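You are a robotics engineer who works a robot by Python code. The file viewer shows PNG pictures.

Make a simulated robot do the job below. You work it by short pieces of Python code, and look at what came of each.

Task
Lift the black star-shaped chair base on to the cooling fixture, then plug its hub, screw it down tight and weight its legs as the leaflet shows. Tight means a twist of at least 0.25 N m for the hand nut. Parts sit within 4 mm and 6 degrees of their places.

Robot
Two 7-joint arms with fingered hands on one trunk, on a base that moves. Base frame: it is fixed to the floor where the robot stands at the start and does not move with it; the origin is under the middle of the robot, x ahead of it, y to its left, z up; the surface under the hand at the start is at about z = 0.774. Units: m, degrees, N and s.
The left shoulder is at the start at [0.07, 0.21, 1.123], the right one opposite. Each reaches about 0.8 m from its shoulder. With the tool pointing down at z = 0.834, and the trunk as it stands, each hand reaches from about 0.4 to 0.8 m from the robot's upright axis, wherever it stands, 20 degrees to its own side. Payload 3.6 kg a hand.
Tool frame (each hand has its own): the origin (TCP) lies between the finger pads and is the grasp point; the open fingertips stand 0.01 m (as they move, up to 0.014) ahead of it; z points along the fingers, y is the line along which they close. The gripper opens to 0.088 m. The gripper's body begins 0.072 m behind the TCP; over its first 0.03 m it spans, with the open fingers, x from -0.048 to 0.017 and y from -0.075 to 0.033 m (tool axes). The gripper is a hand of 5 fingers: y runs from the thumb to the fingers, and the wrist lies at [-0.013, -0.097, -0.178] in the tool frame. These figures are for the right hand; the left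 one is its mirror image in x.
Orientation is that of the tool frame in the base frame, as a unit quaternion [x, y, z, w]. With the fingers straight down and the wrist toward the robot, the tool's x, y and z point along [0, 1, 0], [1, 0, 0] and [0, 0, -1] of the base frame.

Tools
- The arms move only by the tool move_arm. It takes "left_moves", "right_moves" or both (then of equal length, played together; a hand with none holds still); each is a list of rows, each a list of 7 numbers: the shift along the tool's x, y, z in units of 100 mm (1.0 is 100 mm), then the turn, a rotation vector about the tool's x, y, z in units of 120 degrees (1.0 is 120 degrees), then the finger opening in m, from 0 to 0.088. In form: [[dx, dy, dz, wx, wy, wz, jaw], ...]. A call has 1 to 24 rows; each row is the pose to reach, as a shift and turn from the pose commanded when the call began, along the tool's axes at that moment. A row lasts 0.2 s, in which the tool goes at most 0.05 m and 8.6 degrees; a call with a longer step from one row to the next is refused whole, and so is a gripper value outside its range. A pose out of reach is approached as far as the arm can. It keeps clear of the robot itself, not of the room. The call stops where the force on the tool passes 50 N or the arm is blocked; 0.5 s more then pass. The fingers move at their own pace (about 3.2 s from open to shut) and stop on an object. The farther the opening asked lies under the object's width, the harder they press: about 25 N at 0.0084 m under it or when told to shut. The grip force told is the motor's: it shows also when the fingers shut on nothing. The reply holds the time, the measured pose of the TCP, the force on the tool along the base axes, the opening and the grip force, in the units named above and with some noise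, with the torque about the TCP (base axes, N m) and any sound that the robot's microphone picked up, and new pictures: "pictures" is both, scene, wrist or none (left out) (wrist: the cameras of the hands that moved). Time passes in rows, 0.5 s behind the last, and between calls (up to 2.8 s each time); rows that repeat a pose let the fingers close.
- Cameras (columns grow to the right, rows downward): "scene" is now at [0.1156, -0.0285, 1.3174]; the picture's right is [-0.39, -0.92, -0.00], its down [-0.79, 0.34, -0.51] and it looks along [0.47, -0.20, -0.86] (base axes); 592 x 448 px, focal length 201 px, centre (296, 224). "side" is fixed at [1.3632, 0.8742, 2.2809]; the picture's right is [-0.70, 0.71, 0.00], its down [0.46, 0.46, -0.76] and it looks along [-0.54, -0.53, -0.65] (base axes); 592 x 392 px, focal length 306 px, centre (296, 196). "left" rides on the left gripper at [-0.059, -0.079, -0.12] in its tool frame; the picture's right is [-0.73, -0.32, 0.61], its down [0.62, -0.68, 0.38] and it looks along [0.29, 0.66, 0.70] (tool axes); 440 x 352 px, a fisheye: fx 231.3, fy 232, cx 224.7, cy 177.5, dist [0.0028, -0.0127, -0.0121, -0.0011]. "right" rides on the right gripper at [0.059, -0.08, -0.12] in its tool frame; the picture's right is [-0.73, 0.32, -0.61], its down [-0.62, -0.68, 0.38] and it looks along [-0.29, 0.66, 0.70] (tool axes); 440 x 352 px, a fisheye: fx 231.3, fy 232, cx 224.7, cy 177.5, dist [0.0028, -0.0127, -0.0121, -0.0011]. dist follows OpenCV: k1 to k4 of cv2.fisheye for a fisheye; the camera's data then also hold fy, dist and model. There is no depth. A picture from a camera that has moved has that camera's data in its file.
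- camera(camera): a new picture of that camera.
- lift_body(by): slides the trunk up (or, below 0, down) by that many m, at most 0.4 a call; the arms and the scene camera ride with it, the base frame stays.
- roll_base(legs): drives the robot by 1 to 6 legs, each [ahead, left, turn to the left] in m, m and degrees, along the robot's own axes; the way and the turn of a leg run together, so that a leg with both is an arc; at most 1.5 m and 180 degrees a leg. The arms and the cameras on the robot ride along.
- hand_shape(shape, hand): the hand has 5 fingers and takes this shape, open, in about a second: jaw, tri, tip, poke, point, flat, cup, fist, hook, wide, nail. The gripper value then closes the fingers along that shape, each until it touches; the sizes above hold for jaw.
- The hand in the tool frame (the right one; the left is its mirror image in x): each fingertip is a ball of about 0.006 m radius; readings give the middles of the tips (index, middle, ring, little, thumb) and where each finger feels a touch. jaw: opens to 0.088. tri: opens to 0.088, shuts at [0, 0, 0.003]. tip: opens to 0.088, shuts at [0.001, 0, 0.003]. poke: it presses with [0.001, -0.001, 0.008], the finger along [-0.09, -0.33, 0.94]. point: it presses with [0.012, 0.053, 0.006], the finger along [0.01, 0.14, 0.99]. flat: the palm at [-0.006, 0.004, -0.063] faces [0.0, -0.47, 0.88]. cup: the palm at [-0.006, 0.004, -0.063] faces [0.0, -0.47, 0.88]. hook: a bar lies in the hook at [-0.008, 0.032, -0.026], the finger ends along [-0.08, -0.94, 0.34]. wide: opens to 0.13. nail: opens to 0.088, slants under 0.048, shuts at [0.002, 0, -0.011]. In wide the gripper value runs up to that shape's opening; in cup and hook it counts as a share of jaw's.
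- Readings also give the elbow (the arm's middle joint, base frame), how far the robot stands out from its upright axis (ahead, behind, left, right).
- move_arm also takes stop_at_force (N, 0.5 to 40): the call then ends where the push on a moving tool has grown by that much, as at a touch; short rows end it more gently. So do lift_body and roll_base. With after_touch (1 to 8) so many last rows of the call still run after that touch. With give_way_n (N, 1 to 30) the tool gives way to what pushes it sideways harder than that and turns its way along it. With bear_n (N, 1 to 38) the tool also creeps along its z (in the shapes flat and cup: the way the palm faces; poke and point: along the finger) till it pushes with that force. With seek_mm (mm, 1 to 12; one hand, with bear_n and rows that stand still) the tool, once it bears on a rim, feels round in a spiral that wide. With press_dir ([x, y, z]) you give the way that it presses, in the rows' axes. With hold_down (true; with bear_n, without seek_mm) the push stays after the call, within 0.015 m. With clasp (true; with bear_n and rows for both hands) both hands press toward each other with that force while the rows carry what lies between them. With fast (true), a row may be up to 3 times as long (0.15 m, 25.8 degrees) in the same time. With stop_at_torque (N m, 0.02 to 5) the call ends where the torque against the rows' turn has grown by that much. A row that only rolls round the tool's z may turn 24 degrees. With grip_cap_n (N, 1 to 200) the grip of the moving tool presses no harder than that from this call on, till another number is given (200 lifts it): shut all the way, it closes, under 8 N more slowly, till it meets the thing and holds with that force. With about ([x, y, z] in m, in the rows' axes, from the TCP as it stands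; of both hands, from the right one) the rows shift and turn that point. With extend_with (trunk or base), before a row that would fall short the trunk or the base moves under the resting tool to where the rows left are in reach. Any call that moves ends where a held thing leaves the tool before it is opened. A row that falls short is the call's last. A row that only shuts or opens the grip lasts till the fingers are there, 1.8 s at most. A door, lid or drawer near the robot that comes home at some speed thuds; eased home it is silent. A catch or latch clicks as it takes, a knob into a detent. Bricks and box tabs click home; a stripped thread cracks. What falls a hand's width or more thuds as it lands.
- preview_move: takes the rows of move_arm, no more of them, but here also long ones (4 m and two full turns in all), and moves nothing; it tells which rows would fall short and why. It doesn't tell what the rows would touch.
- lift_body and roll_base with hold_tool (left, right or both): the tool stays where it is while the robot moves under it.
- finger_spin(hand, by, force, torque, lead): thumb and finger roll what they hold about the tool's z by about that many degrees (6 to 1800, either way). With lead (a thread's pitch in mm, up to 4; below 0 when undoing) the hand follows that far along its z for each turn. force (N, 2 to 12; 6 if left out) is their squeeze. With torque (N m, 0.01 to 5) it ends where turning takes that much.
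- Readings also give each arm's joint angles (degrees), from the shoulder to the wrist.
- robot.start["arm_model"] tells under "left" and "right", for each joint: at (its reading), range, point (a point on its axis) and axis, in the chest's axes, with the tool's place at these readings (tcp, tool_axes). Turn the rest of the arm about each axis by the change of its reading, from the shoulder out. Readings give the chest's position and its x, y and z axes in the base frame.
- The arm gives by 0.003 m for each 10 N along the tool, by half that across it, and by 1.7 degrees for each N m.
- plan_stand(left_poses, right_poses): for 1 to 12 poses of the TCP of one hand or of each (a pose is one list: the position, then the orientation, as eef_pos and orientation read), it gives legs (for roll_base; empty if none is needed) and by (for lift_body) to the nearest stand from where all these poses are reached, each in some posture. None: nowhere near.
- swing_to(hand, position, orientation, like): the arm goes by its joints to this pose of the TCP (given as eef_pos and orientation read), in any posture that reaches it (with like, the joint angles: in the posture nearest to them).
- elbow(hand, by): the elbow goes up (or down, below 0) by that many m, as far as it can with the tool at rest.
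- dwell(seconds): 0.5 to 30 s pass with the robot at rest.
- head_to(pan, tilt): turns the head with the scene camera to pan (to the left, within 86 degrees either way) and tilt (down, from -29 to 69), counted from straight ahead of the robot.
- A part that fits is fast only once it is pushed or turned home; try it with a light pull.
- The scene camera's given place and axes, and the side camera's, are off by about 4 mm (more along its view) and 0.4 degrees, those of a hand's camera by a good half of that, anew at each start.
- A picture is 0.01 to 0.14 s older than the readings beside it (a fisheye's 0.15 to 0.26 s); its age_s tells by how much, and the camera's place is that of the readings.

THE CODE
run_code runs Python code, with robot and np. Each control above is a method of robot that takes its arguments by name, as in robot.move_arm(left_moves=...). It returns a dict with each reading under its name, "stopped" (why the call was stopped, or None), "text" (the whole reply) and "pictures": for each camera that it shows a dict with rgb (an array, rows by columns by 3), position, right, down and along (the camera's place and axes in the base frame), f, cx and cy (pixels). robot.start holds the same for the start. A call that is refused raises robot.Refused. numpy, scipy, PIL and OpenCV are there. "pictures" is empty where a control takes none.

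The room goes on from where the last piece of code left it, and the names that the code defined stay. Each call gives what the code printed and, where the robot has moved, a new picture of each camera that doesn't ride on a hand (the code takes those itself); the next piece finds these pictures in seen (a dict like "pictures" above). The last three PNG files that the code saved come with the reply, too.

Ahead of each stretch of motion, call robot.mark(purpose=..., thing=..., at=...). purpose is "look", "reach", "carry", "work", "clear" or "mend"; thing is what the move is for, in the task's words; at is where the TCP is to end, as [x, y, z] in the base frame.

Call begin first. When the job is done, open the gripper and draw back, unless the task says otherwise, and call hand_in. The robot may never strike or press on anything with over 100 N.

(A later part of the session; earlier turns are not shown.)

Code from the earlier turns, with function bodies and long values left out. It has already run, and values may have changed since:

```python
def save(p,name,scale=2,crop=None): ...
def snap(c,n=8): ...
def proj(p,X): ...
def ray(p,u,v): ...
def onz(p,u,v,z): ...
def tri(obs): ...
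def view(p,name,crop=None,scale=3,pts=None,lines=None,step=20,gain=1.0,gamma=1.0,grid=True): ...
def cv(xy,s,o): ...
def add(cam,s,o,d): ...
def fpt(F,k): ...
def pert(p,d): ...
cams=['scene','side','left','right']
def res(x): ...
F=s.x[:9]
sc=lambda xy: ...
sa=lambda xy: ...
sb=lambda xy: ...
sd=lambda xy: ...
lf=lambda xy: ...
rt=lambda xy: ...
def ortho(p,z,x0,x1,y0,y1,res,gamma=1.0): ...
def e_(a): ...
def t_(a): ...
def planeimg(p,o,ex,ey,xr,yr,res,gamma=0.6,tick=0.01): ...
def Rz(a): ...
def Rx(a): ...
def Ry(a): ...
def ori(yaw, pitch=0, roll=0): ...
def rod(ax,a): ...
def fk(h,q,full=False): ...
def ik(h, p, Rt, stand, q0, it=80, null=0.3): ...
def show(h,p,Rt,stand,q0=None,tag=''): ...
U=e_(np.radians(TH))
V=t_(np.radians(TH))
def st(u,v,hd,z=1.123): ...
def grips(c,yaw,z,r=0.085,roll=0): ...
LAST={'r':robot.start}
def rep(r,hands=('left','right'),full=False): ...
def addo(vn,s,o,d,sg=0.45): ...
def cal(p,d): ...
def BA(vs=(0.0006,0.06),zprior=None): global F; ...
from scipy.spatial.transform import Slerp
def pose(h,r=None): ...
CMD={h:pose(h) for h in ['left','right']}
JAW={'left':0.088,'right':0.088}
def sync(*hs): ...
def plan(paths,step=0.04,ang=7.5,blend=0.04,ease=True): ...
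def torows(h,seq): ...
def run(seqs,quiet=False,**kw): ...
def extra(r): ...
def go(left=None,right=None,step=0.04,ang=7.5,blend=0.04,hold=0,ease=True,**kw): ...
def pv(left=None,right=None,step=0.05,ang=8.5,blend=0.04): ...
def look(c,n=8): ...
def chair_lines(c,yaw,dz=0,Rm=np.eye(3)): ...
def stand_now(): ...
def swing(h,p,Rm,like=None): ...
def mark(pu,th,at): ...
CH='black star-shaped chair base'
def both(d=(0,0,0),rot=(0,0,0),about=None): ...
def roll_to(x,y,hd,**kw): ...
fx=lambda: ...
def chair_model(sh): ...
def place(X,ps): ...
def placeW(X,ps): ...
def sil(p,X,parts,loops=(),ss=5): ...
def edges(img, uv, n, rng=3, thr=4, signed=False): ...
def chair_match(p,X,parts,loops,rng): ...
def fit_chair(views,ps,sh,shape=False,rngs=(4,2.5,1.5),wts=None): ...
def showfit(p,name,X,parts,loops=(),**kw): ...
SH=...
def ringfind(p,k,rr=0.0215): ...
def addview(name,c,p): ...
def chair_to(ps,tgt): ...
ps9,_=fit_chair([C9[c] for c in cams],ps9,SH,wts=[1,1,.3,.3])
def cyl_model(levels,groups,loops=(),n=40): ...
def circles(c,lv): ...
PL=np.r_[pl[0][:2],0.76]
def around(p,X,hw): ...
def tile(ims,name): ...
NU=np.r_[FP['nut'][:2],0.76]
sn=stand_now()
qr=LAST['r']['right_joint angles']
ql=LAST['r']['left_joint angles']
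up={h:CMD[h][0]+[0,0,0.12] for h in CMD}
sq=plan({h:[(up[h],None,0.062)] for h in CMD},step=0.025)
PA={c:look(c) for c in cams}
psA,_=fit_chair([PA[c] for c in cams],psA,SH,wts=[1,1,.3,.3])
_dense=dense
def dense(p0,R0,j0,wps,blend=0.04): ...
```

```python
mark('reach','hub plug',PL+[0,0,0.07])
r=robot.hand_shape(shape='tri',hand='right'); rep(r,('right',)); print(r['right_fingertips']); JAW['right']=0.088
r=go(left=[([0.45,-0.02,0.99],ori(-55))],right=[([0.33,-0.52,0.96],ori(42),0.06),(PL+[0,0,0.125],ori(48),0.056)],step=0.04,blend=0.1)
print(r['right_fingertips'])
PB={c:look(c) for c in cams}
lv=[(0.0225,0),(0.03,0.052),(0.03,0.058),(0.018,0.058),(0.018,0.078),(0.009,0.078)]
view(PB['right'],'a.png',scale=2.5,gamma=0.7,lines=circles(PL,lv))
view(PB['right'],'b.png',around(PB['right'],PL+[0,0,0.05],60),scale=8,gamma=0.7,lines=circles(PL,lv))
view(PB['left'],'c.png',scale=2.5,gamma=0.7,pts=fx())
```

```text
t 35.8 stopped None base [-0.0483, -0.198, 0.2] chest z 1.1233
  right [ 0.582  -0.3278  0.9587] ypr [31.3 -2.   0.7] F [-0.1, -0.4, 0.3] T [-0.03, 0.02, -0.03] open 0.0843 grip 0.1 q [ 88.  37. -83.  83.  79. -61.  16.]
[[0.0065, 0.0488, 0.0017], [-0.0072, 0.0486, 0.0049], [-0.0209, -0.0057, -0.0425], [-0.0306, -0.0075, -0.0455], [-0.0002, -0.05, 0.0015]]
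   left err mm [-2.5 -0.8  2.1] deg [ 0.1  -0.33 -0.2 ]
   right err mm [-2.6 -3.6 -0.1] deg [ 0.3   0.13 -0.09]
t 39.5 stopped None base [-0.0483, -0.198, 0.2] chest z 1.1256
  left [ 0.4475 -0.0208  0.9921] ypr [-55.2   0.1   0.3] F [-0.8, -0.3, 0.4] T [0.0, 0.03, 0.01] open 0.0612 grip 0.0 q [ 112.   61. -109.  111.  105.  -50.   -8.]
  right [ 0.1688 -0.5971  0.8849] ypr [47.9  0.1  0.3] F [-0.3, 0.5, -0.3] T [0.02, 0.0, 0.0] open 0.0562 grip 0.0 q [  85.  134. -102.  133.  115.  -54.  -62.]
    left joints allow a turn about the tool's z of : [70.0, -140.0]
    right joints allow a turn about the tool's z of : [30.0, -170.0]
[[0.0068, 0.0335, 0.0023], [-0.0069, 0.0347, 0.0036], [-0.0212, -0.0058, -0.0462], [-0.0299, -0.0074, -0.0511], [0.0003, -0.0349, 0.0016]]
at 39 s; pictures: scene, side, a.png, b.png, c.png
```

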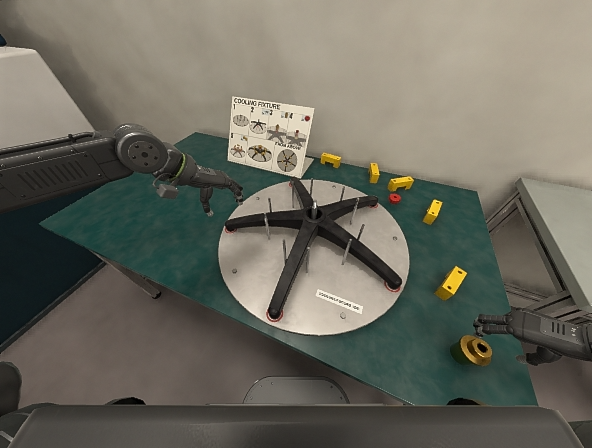

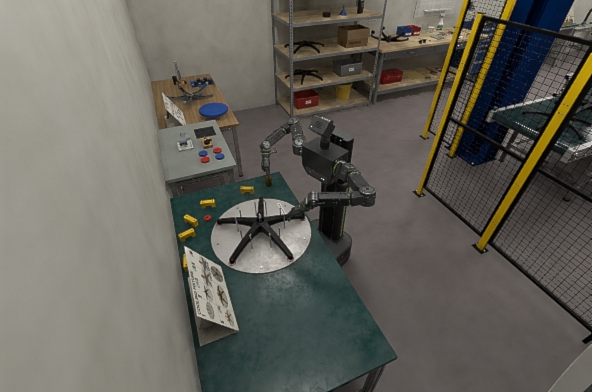

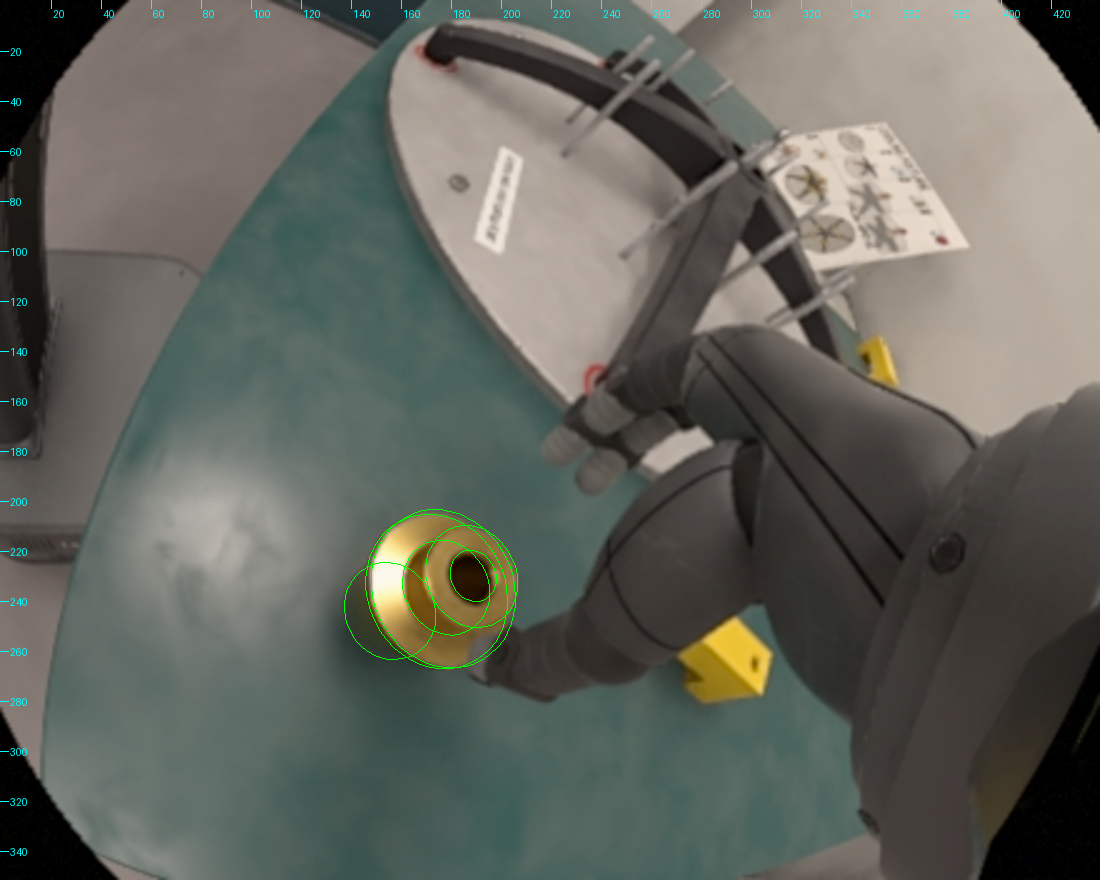

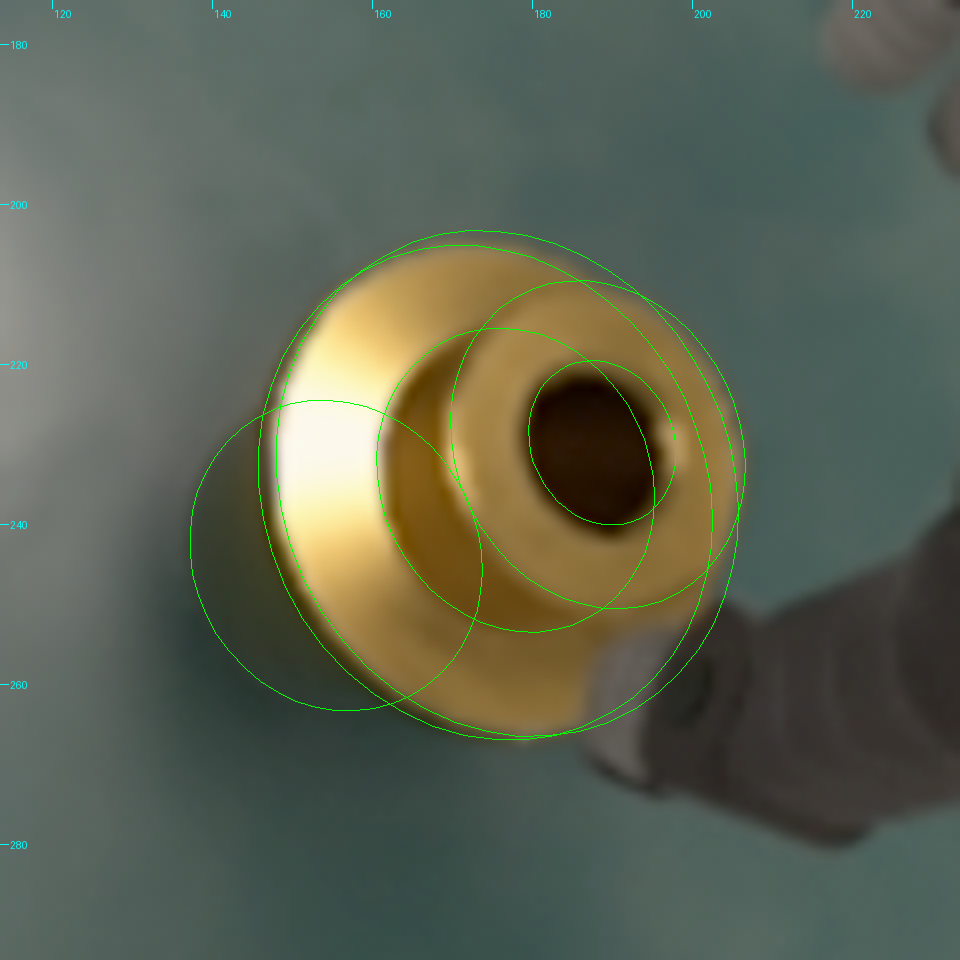

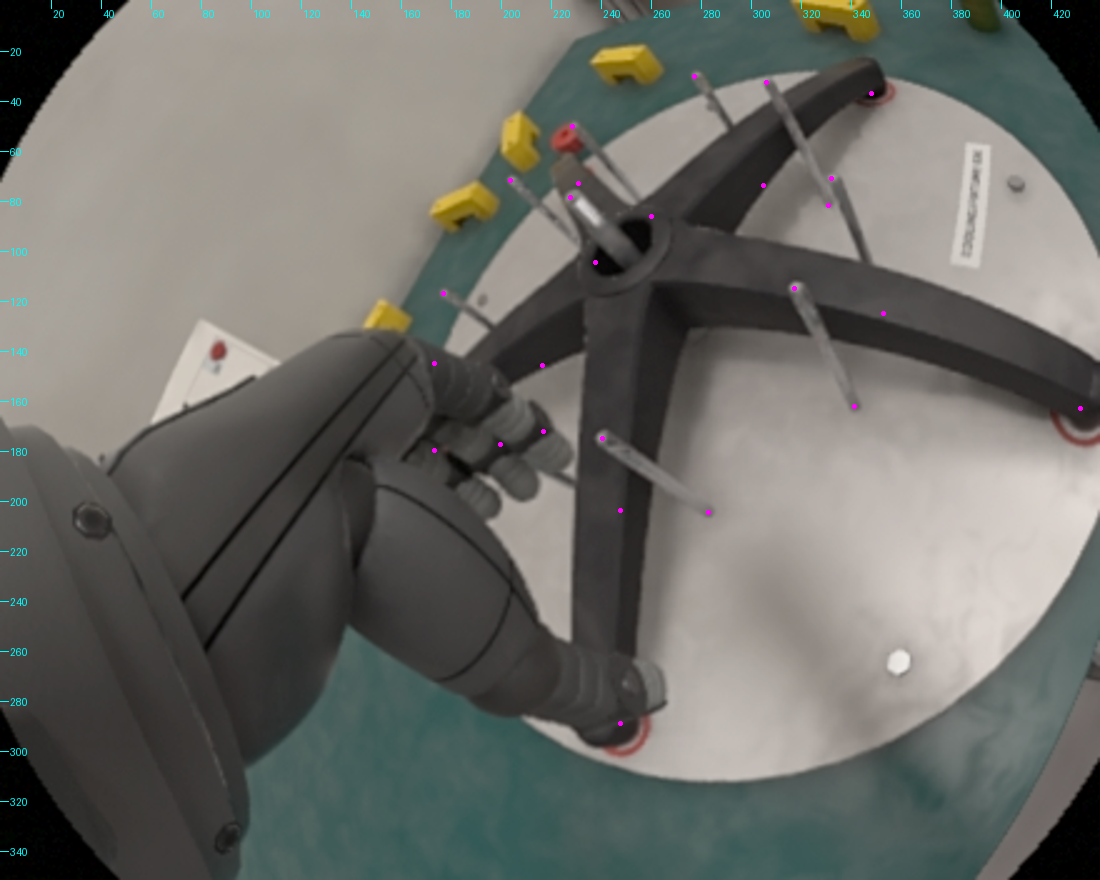

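```python
cr=[int(v) for v in around(PB['right'],PL+[0,0,0.05],60)]
c=onz(PB['right'],*cv((595,451),8,cr),0.838); print(c,PL)
PL[:2]=0.6*c[:2]+0.4*PL[:2]
sync()
g=PL+[0,0,0.0715]
mark('reach','hub plug',g)
sq=plan({'right':[(g,ori(48),0.05)]},step=0.015); sq['right']+=[(g,ori(48),0.05),(g,ori(48),0.0)]
r=run(sq); print(r['right_fingertips'])
PC={c:look(c) for c in ['right','scene']}
view(PC['right'],'a.png',scale=2.5,gamma=0.7,lines=circles(PL,lv))
```

```text
[ 0.1701 -0.5943  0.838 ] [ 0.1714 -0.5935  0.76  ]
   right err mm [0.6 3.  0.4] deg [-0.16 -0.43  0.06]
t 43.7 stopped None base [-0.0483, -0.198, 0.2] chest z 1.1224
  right [ 0.1712 -0.591   0.8319] ypr [48.1  0.2 -0.4] F [-0.5, -0.7, 0.0] T [-0.02, -0.02, -0.01] open 0.0 grip 3.0 q [  85.  130. -113.  131.  110.  -46.  -65.]
    left_mean force : [-0.05, 0.04, 0.08]
    right_mean force : [-0.08, 0.12, -0.04]
    right joints allow a turn about the tool's z of : [40.0, -80.0]
[[0.0083, 0.0015, 0.0036], [-0.0081, 0.0017, 0.0034], [-0.0219, -0.0066, -0.0489], [-0.031, -0.0076, -0.0542], [-0.0002, -0.0041, 0.0017]]
at 44 s; pictures: scene, side, a.png
```

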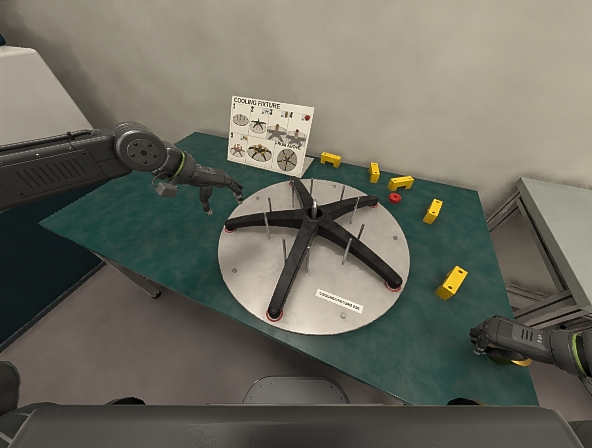

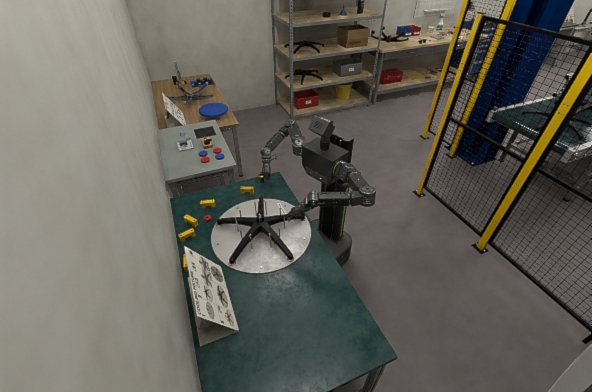

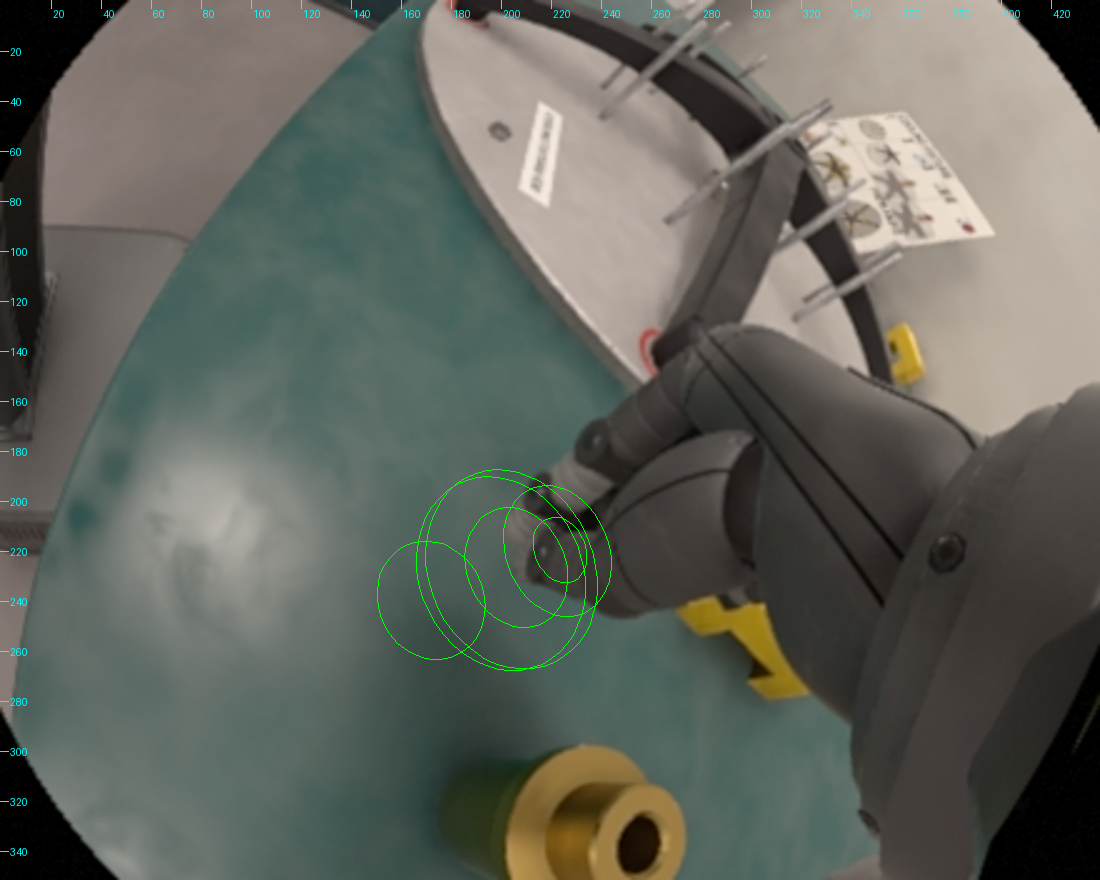

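```python
print(LAST['r']['text'])
c=onz(PC['right'],*cv((641,843),2.5,(0,0)),0.838); print(c,c@U,c@V,c-PL)
PL0=PL.copy(); PL=np.r_[c[:2],0.76]
PC['side']=look('side')
lv=[(0.0225,0),(0.03,0.055),(0.018,0.06),(0.018,0.078),(0.009,0.078)]
view(PC['right'],'a.png',(160,270,300,352),scale=8,gamma=0.7,lines=circles(PL,lv))
view(PC['side'],'b.png',(230,150,300,210),scale=14,gamma=0.7,lines=circles(PL,lv))
view(PC['scene'],'c.png',(440,290,592,410),scale=7,gamma=0.7,lines=circles(PL,lv))
for uv in [(536,400),(520,345),(490,235)]: q=onz(PC['scene'],*uv,0.76); print(q@U,q@V)
```

```text
clock: 43.7
left_eef_pos: [0.4478, -0.0208, 0.992]
left_orientation: [0.954, 0.298, 0.003, 0.0]
left_contact_force: [-0.5, 0.4, 0.3]
left_mean force: [-0.05, 0.04, 0.08]
left_wrist_torque: [0.01, 0.05, -0.03]
left_opening: 0.0612
left_grip_force: 0.1
left_shape: jaw
left_fingertips: [[-0.0048, 0.0371, 0.003], [0.0103, 0.0367, 0.0047], [0.023, 0.0374, 0.0001], [0.036, 0.0378, -0.0098], [0.0, -0.0383, 0.0019]]
left_joint angles: [112.9, 60.3, -109.7, 111.2, 105.4, -49.6, -8.6]
left_elbow: [0.1878, 0.2669, 1.1825]
right_eef_pos: [0.1712, -0.591, 0.8319]
right_orientation: [0.358, 0.934, 0.0, 0.004]
right_contact_force: [-0.5, -0.7, 0.0]
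right_mean force: [-0.08, 0.12, -0.04]
right_wrist_torque: [-0.02, -0.02, -0.01]
right_opening: 0.0
right_grip_force: 3.0
right_shape: tri
right_fingertips: [[0.0083, 0.0015, 0.0036], [-0.0081, 0.0017, 0.0034], [-0.0219, -0.0066, -0.0489], [-0.031, -0.0076, -0.0542], [-0.0002, -0.0041, 0.0017]]
right_joint angles: [85.2, 129.9, -113.0, 131.1, 109.9, -45.5, -65.0]
right_elbow: [-0.1551, -0.6594, 1.1256]
right joints allow a turn about the tool's z of: [40.0, -80.0]
trunk travel left (down, up): [-0.659, 0.281]
robot x, y, heading: [-0.0483, -0.198, 0.2]
stands out: [0.555, 0.267, 0.535, 0.541]
chest position: [-0.0463, -0.1988, 1.1224]
chest axes: [[1.0, -0.0008, -0.0012], [0.0008, 1.0, 0.0004], [0.0012, -0.0004, 1.0]]
head pan, tilt: [-0.1, 48.0]
[ 0.1717 -0.6787  0.838 ] 0.41953407561961314 -0.5604628011895345 [ 0.0011 -0.0847  0.078 ]
0.3548184204964775 -0.6230216888488965
0.46547897330109717 -0.6223061845186665
0.8441243863640836 -0.6265621757175842
at 44 s; pictures: a.png, b.png, c.png
```

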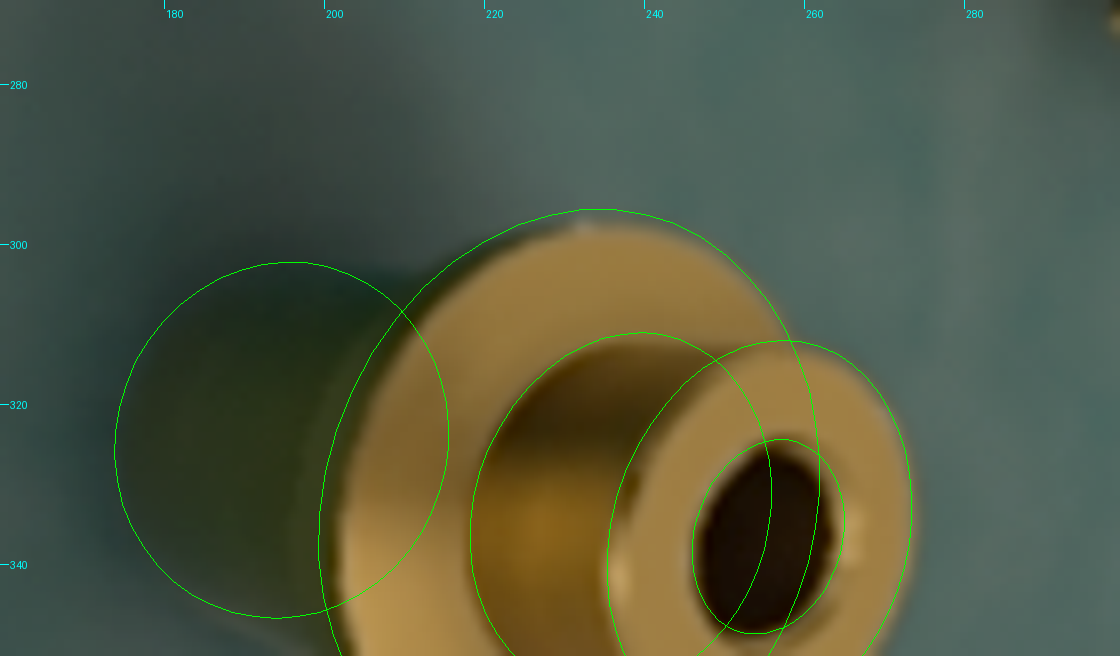

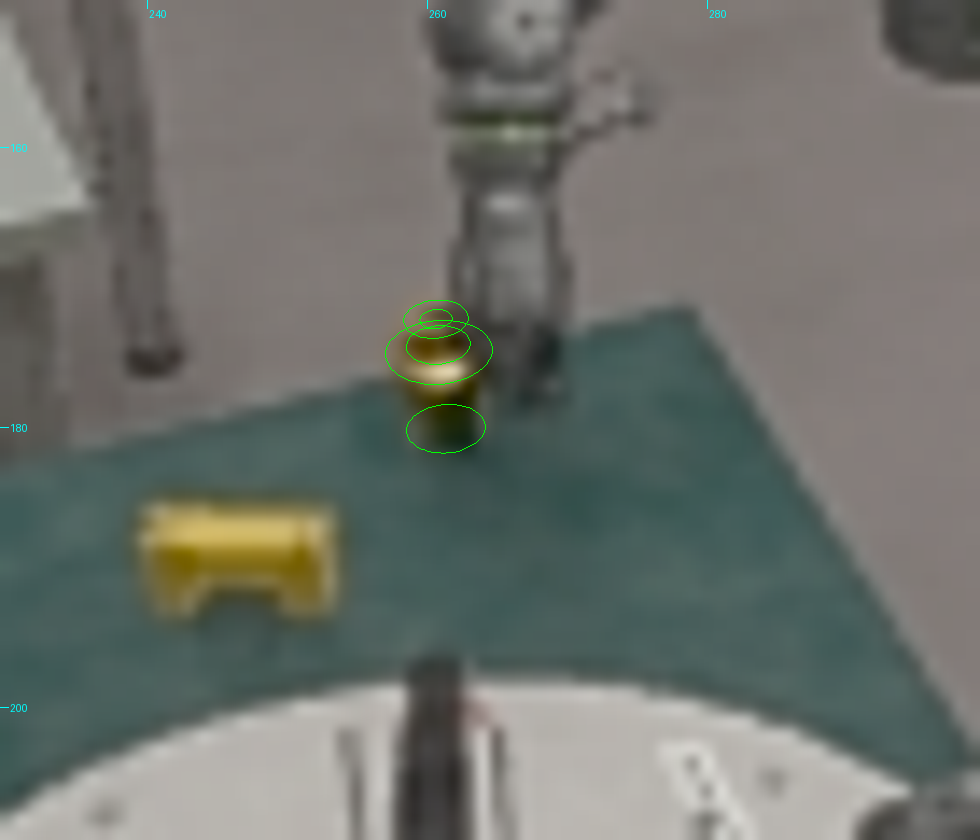

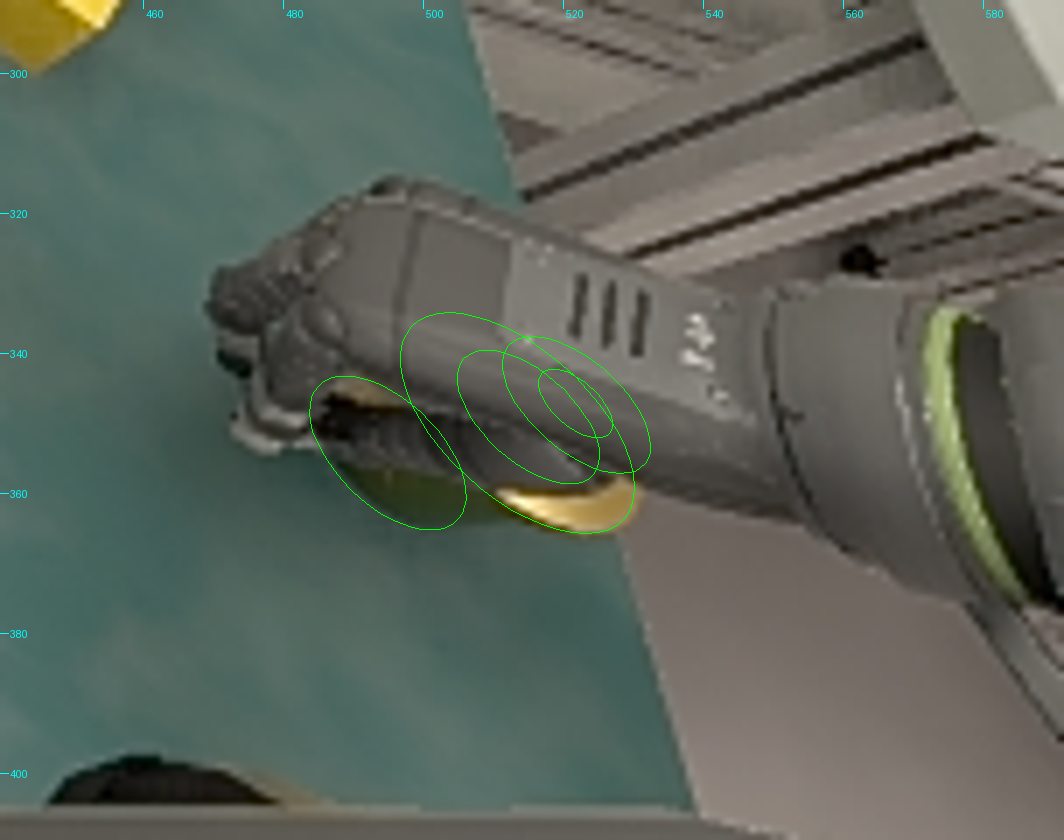

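```python
sync('right'); p0=CMD['right'][0]
path=[(p0+[0,0,0.055],ori(50),0.03),(PL+[0,0,0.135],ori(55),0.056),(PL+[0,0,0.097],ori(55),0.056)]
r=pv(right=path)
if 'short' not in r['text']:
    mark('mend','hub plug',PL+[0,0,0.0715])
    JAW['right']=0.056; path=[(a,b,0.056) for a,b,_ in path]
    r=go(right=path,step=0.018,blend=0.025); print(r['right_fingertips'])
PC={c:look(c) for c in ['right','scene','side']}
view(PC['right'],'a.png',around(PC['right'],PL+[0,0,0.06],70),scale=7,gamma=0.7,lines=circles(PL,lv),pts=[pose('right')[0]+pose('right')[1]@np.array(t) for t in r['right_fingertips']])
view(PC['scene'],'c.png',(440,290,592,410),scale=7,gamma=0.7,lines=circles(PL,lv),pts=[pose('right')[0]+pose('right')[1]@np.array(t) for t in r['right_fingertips']])
```

```text
4 rows: every row is in reach
right fingertips at the last pose, as now bent (base frame): [[0.166, -0.675, 0.853], [0.179, -0.684, 0.853], [0.186, -0.697, 0.905], [0.193, -0.703, 0.91], [0.17, -0.682, 0.854]]
   right err mm [ 1.  -2.  -0.6] deg [-0.04  0.25 -0.17]
t 46.4 stopped None base [-0.0483, -0.198, 0.2] chest z 1.1203
  right [ 0.1727 -0.6807  0.8564] ypr [54.8 -0.2  0.2] F [-0.2, 0.3, 0.4] T [0.0, 0.0, 0.03] open 0.0536 grip 0.1 q [  88.  126. -106.  112.  123.  -64.  -82.]
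    right joints allow a turn about the tool's z of : [50.0, -130.0]
[[0.0076, 0.0328, 0.0027], [-0.008, 0.0338, 0.0026], [-0.0203, -0.0056, -0.0456], [-0.0312, -0.0073, -0.0527], [0.0003, -0.0348, 0.0023]]
at 46 s; pictures: scene, side, a.png, c.png
```

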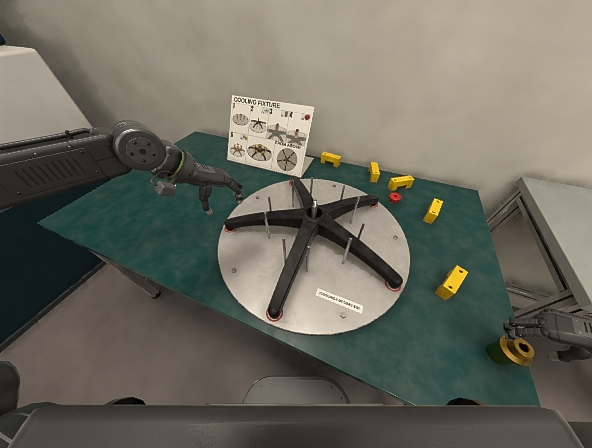

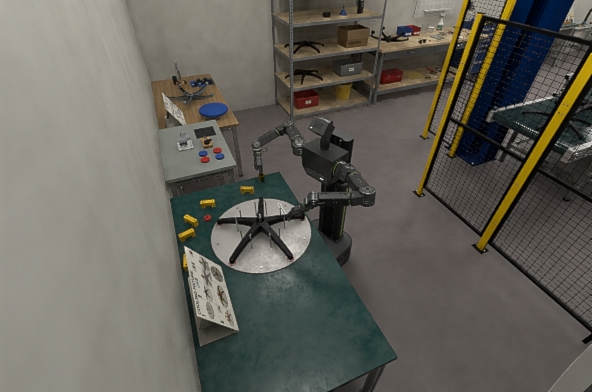

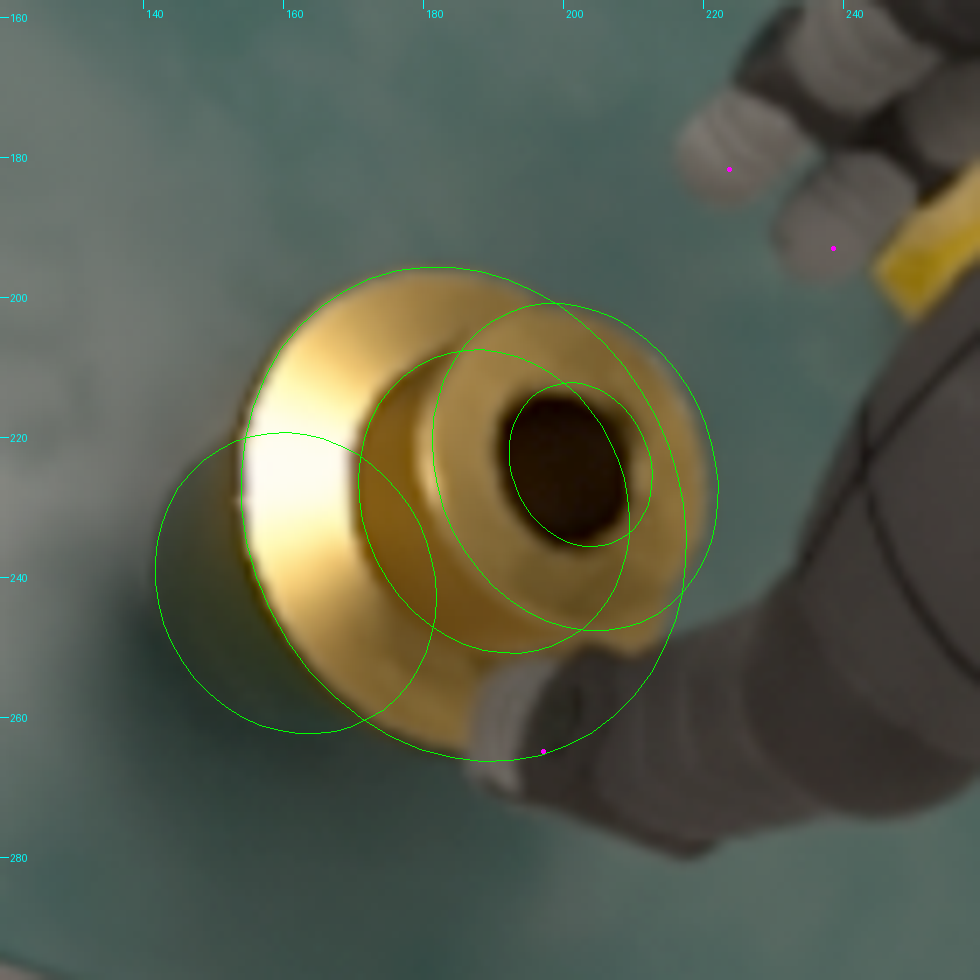

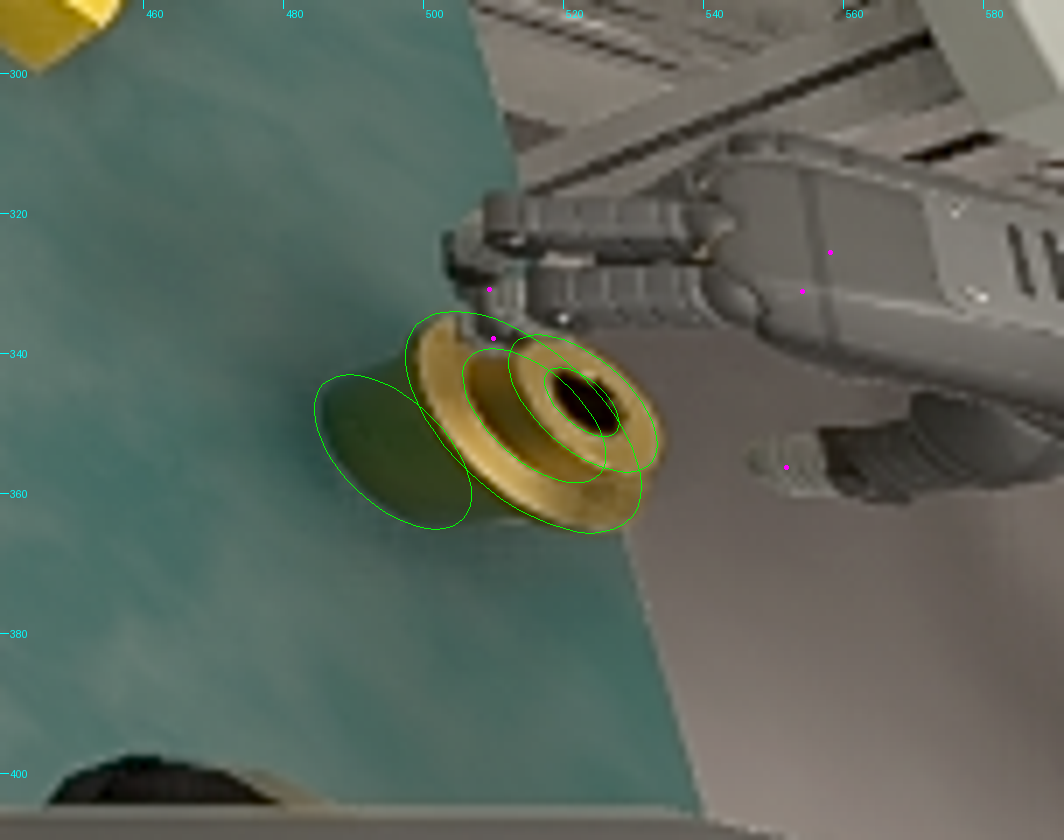

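```python
cr=[int(v) for v in around(PC['right'],PL+[0,0,0.06],70)]
c=onz(PC['right'],*cv((573,468),7,cr),0.838); print(c,PL)
PL[:2]=c[:2]
def mpose(h,n=10):
    # tool pose from averaged hand-camera readings (no motion, no time)
    ps=[robot.camera(camera=h)['pictures'][h] for i in range(n)]
    return np.array([q['position'] for q in ps]).std(0)
print(mpose('right'))
sync('right'); g=PL+[0,0,0.0715]
mark('mend','hub plug',g)
r=go(right=[(g+[0,0,0.012],ori(55),0.05),(g,ori(55),0.048)],step=0.006); print(r['right_fingertips'])
p,Rm=pose('right'); e=Rm.T@(g-p); print('plug in tool',e)
if abs(e[0])<0.0012 and abs(e[1])<0.002:
    r=go(right=[(g,ori(55),0.0)],grip_cap_n=5); print(r['right_fingertips'])
PC={c:look(c) for c in ['right','scene','side']}
tips=lambda h:[pose(h)[0]+pose(h)[1]@np.array(t) for t in LAST['r'][h+'_fingertips']]
view(PC['right'],'a.png',around(PC['right'],PL+[0,0,0.06],70),scale=7,gamma=0.7,lines=circles(PL,lv),pts=tips('right'))
view(PC['scene'],'c.png',(440,290,592,410),scale=7,gamma=0.7,lines=circles(PL,lv),pts=tips('right'))
```

```text
[ 0.1704 -0.6791  0.838 ] [ 0.1717 -0.6787  0.76  ]
[0. 0. 0.]
   right err mm [-0.  -0.1  1.2] deg [ 0.07 -0.14  0.31]
t 47.8 stopped None base [-0.0483, -0.198, 0.2] chest z 1.1203
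  right [ 0.1704 -0.6792  0.8327] ypr [55.3  0.1 -0.1] F [-0.5, -0.1, -0.2] T [0.01, -0.02, 0.02] open 0.0484 grip 0.2 q [  89.  126. -110.  111.  122.  -61.  -86.]
    right joints allow a turn about the tool's z of : [50.0, -130.0]
[[0.0072, 0.0307, 0.0031], [-0.0077, 0.0312, 0.0028], [-0.0205, -0.0059, -0.0452], [-0.0312, -0.0073, -0.0527], [-0.0007, -0.0313, 0.0023]]
plug in tool [0.     0.0001 0.0012]
   right err mm [0.3 0.1 0.9] deg [0.   0.   0.31]
t 49.4 stopped None base [-0.0483, -0.198, 0.2] chest z 1.1203
  right [ 0.1707 -0.679   0.8324] ypr [55.3 -0.   0. ] F [1.1, 0.0, -0.1] T [-0.02, -0.01, -0.03] open 0.0312 grip 3.3 q [  89.  126. -110.  111.  122.  -61.  -86.]
    left_mean force : [0.15, -0.17, 0.2]
    right_mean force : [0.21, 0.25, 0.06]
    right_touch : [[0.0047, 0.0165, 0.0036], [-0.007, 0.0171, 0.0029], None, None, [0.0009, -0.0167, 0.0025]]
    right joints allow a turn about the tool's z of : [50.0, -130.0]
[[0.0075, 0.0203, 0.003], [-0.0071, 0.0218, 0.003], [-0.0212, -0.0056, -0.0495], [-0.031, -0.0071, -0.0547], [-0.0001, -0.0221, 0.0023]]
at 49 s; pictures: scene, side, a.png, c.png
```

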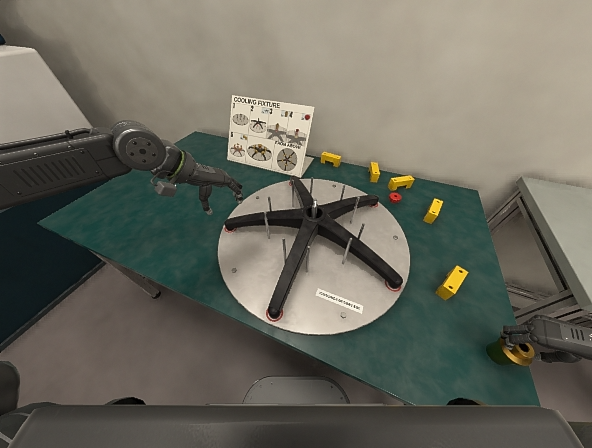

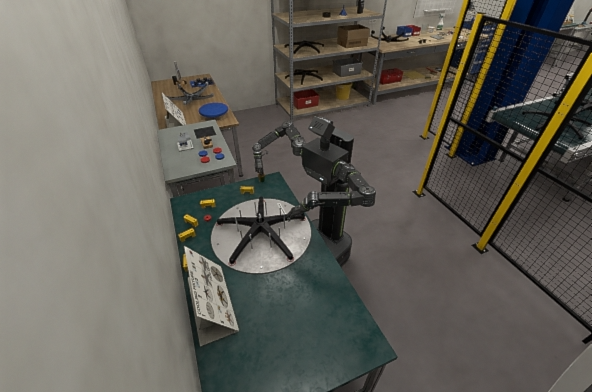

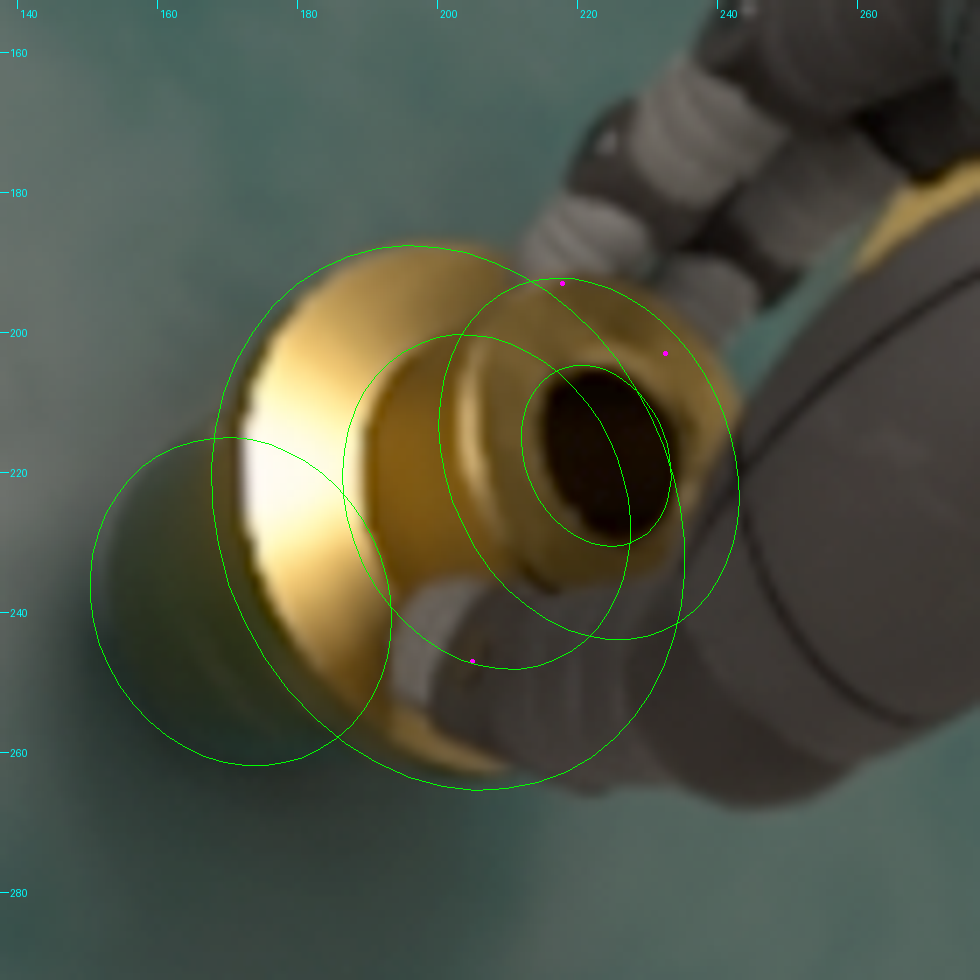

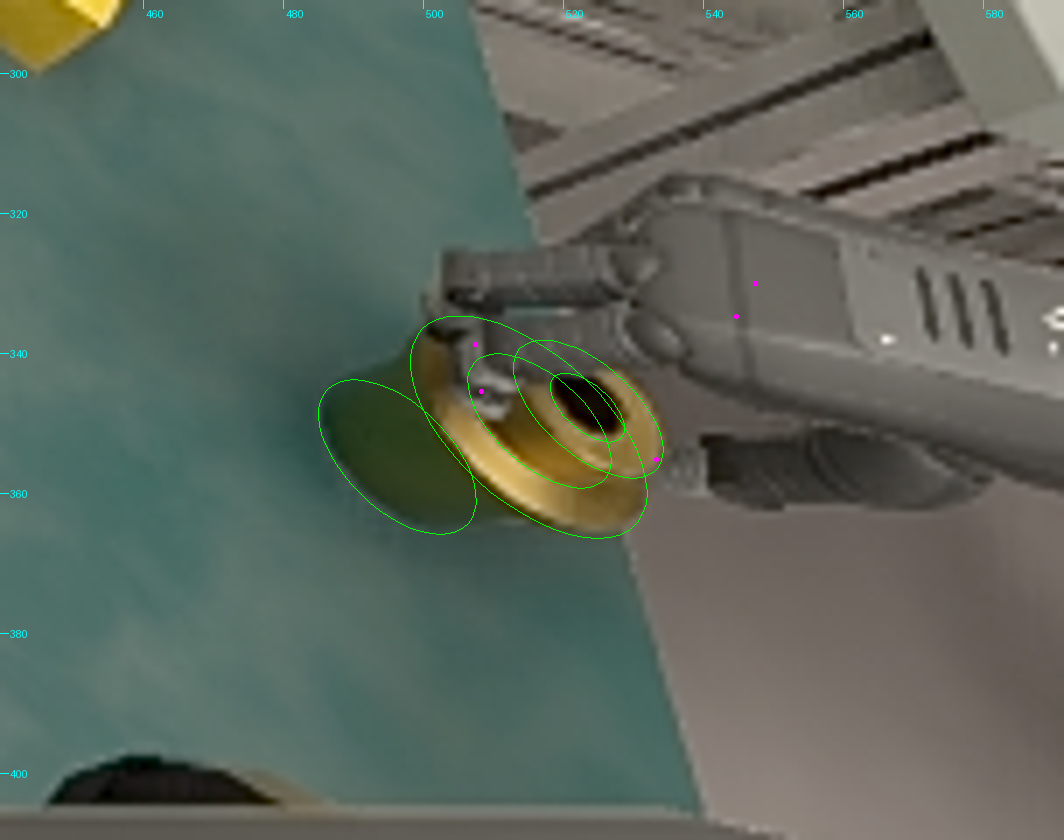

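```python
mark('carry','hub plug',g+[0,0,0.012])
sq={'right':[(g+[0,0,z],ori(55),0.0) for z in (0.0005,0.001,0.002,0.004,0.007,0.010,0.012,0.012,0.012)]}
r=run(sq,grip_cap_n=8); print(r['right_fingertips'])
PC={c:look(c) for c in ['right','scene','side']}
view(PC['right'],'a.png',around(PC['right'],PL+[0,0,0.072],70),scale=7,gamma=0.7,lines=circles(PL+[0,0,0.011],lv),pts=tips('right'))
view(PC['scene'],'c.png',(440,290,592,410),scale=7,gamma=0.7,lines=circles(PL+[0,0,0.011],lv),pts=tips('right'))
```

```text
right err mm [-1.7  1.2  3.5] deg [ 0.07 -0.14  0.31]
t 51.8 stopped None base [-0.0483, -0.198, 0.2] chest z 1.121
  right [ 0.1687 -0.6779  0.847 ] ypr [55.3  0.1 -0.1] F [1.7, -0.8, 1.5] T [-0.01, -0.01, -0.05] open 0.0268 grip 5.7 q [  88.  126. -107.  112.  123.  -63.  -84.]
    left_mean force : [0.1, -0.11, -0.15]
    right_mean force : [-0.22, 0.5, -3.96]
    right_touch : [[0.0058, 0.0148, 0.0081], [-0.0054, 0.0165, 0.0083], None, None, [-0.0028, -0.0183, 0.008]]
    right joints allow a turn about the tool's z of : [50.0, -130.0]
[[0.0068, 0.0157, 0.0041], [-0.0072, 0.0198, 0.0026], [-0.0206, -0.0026, -0.0549], [-0.0313, -0.0059, -0.0581], [0.0011, -0.0164, 0.0021]]
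at 52 s; pictures: scene, side, a.png, c.png
```

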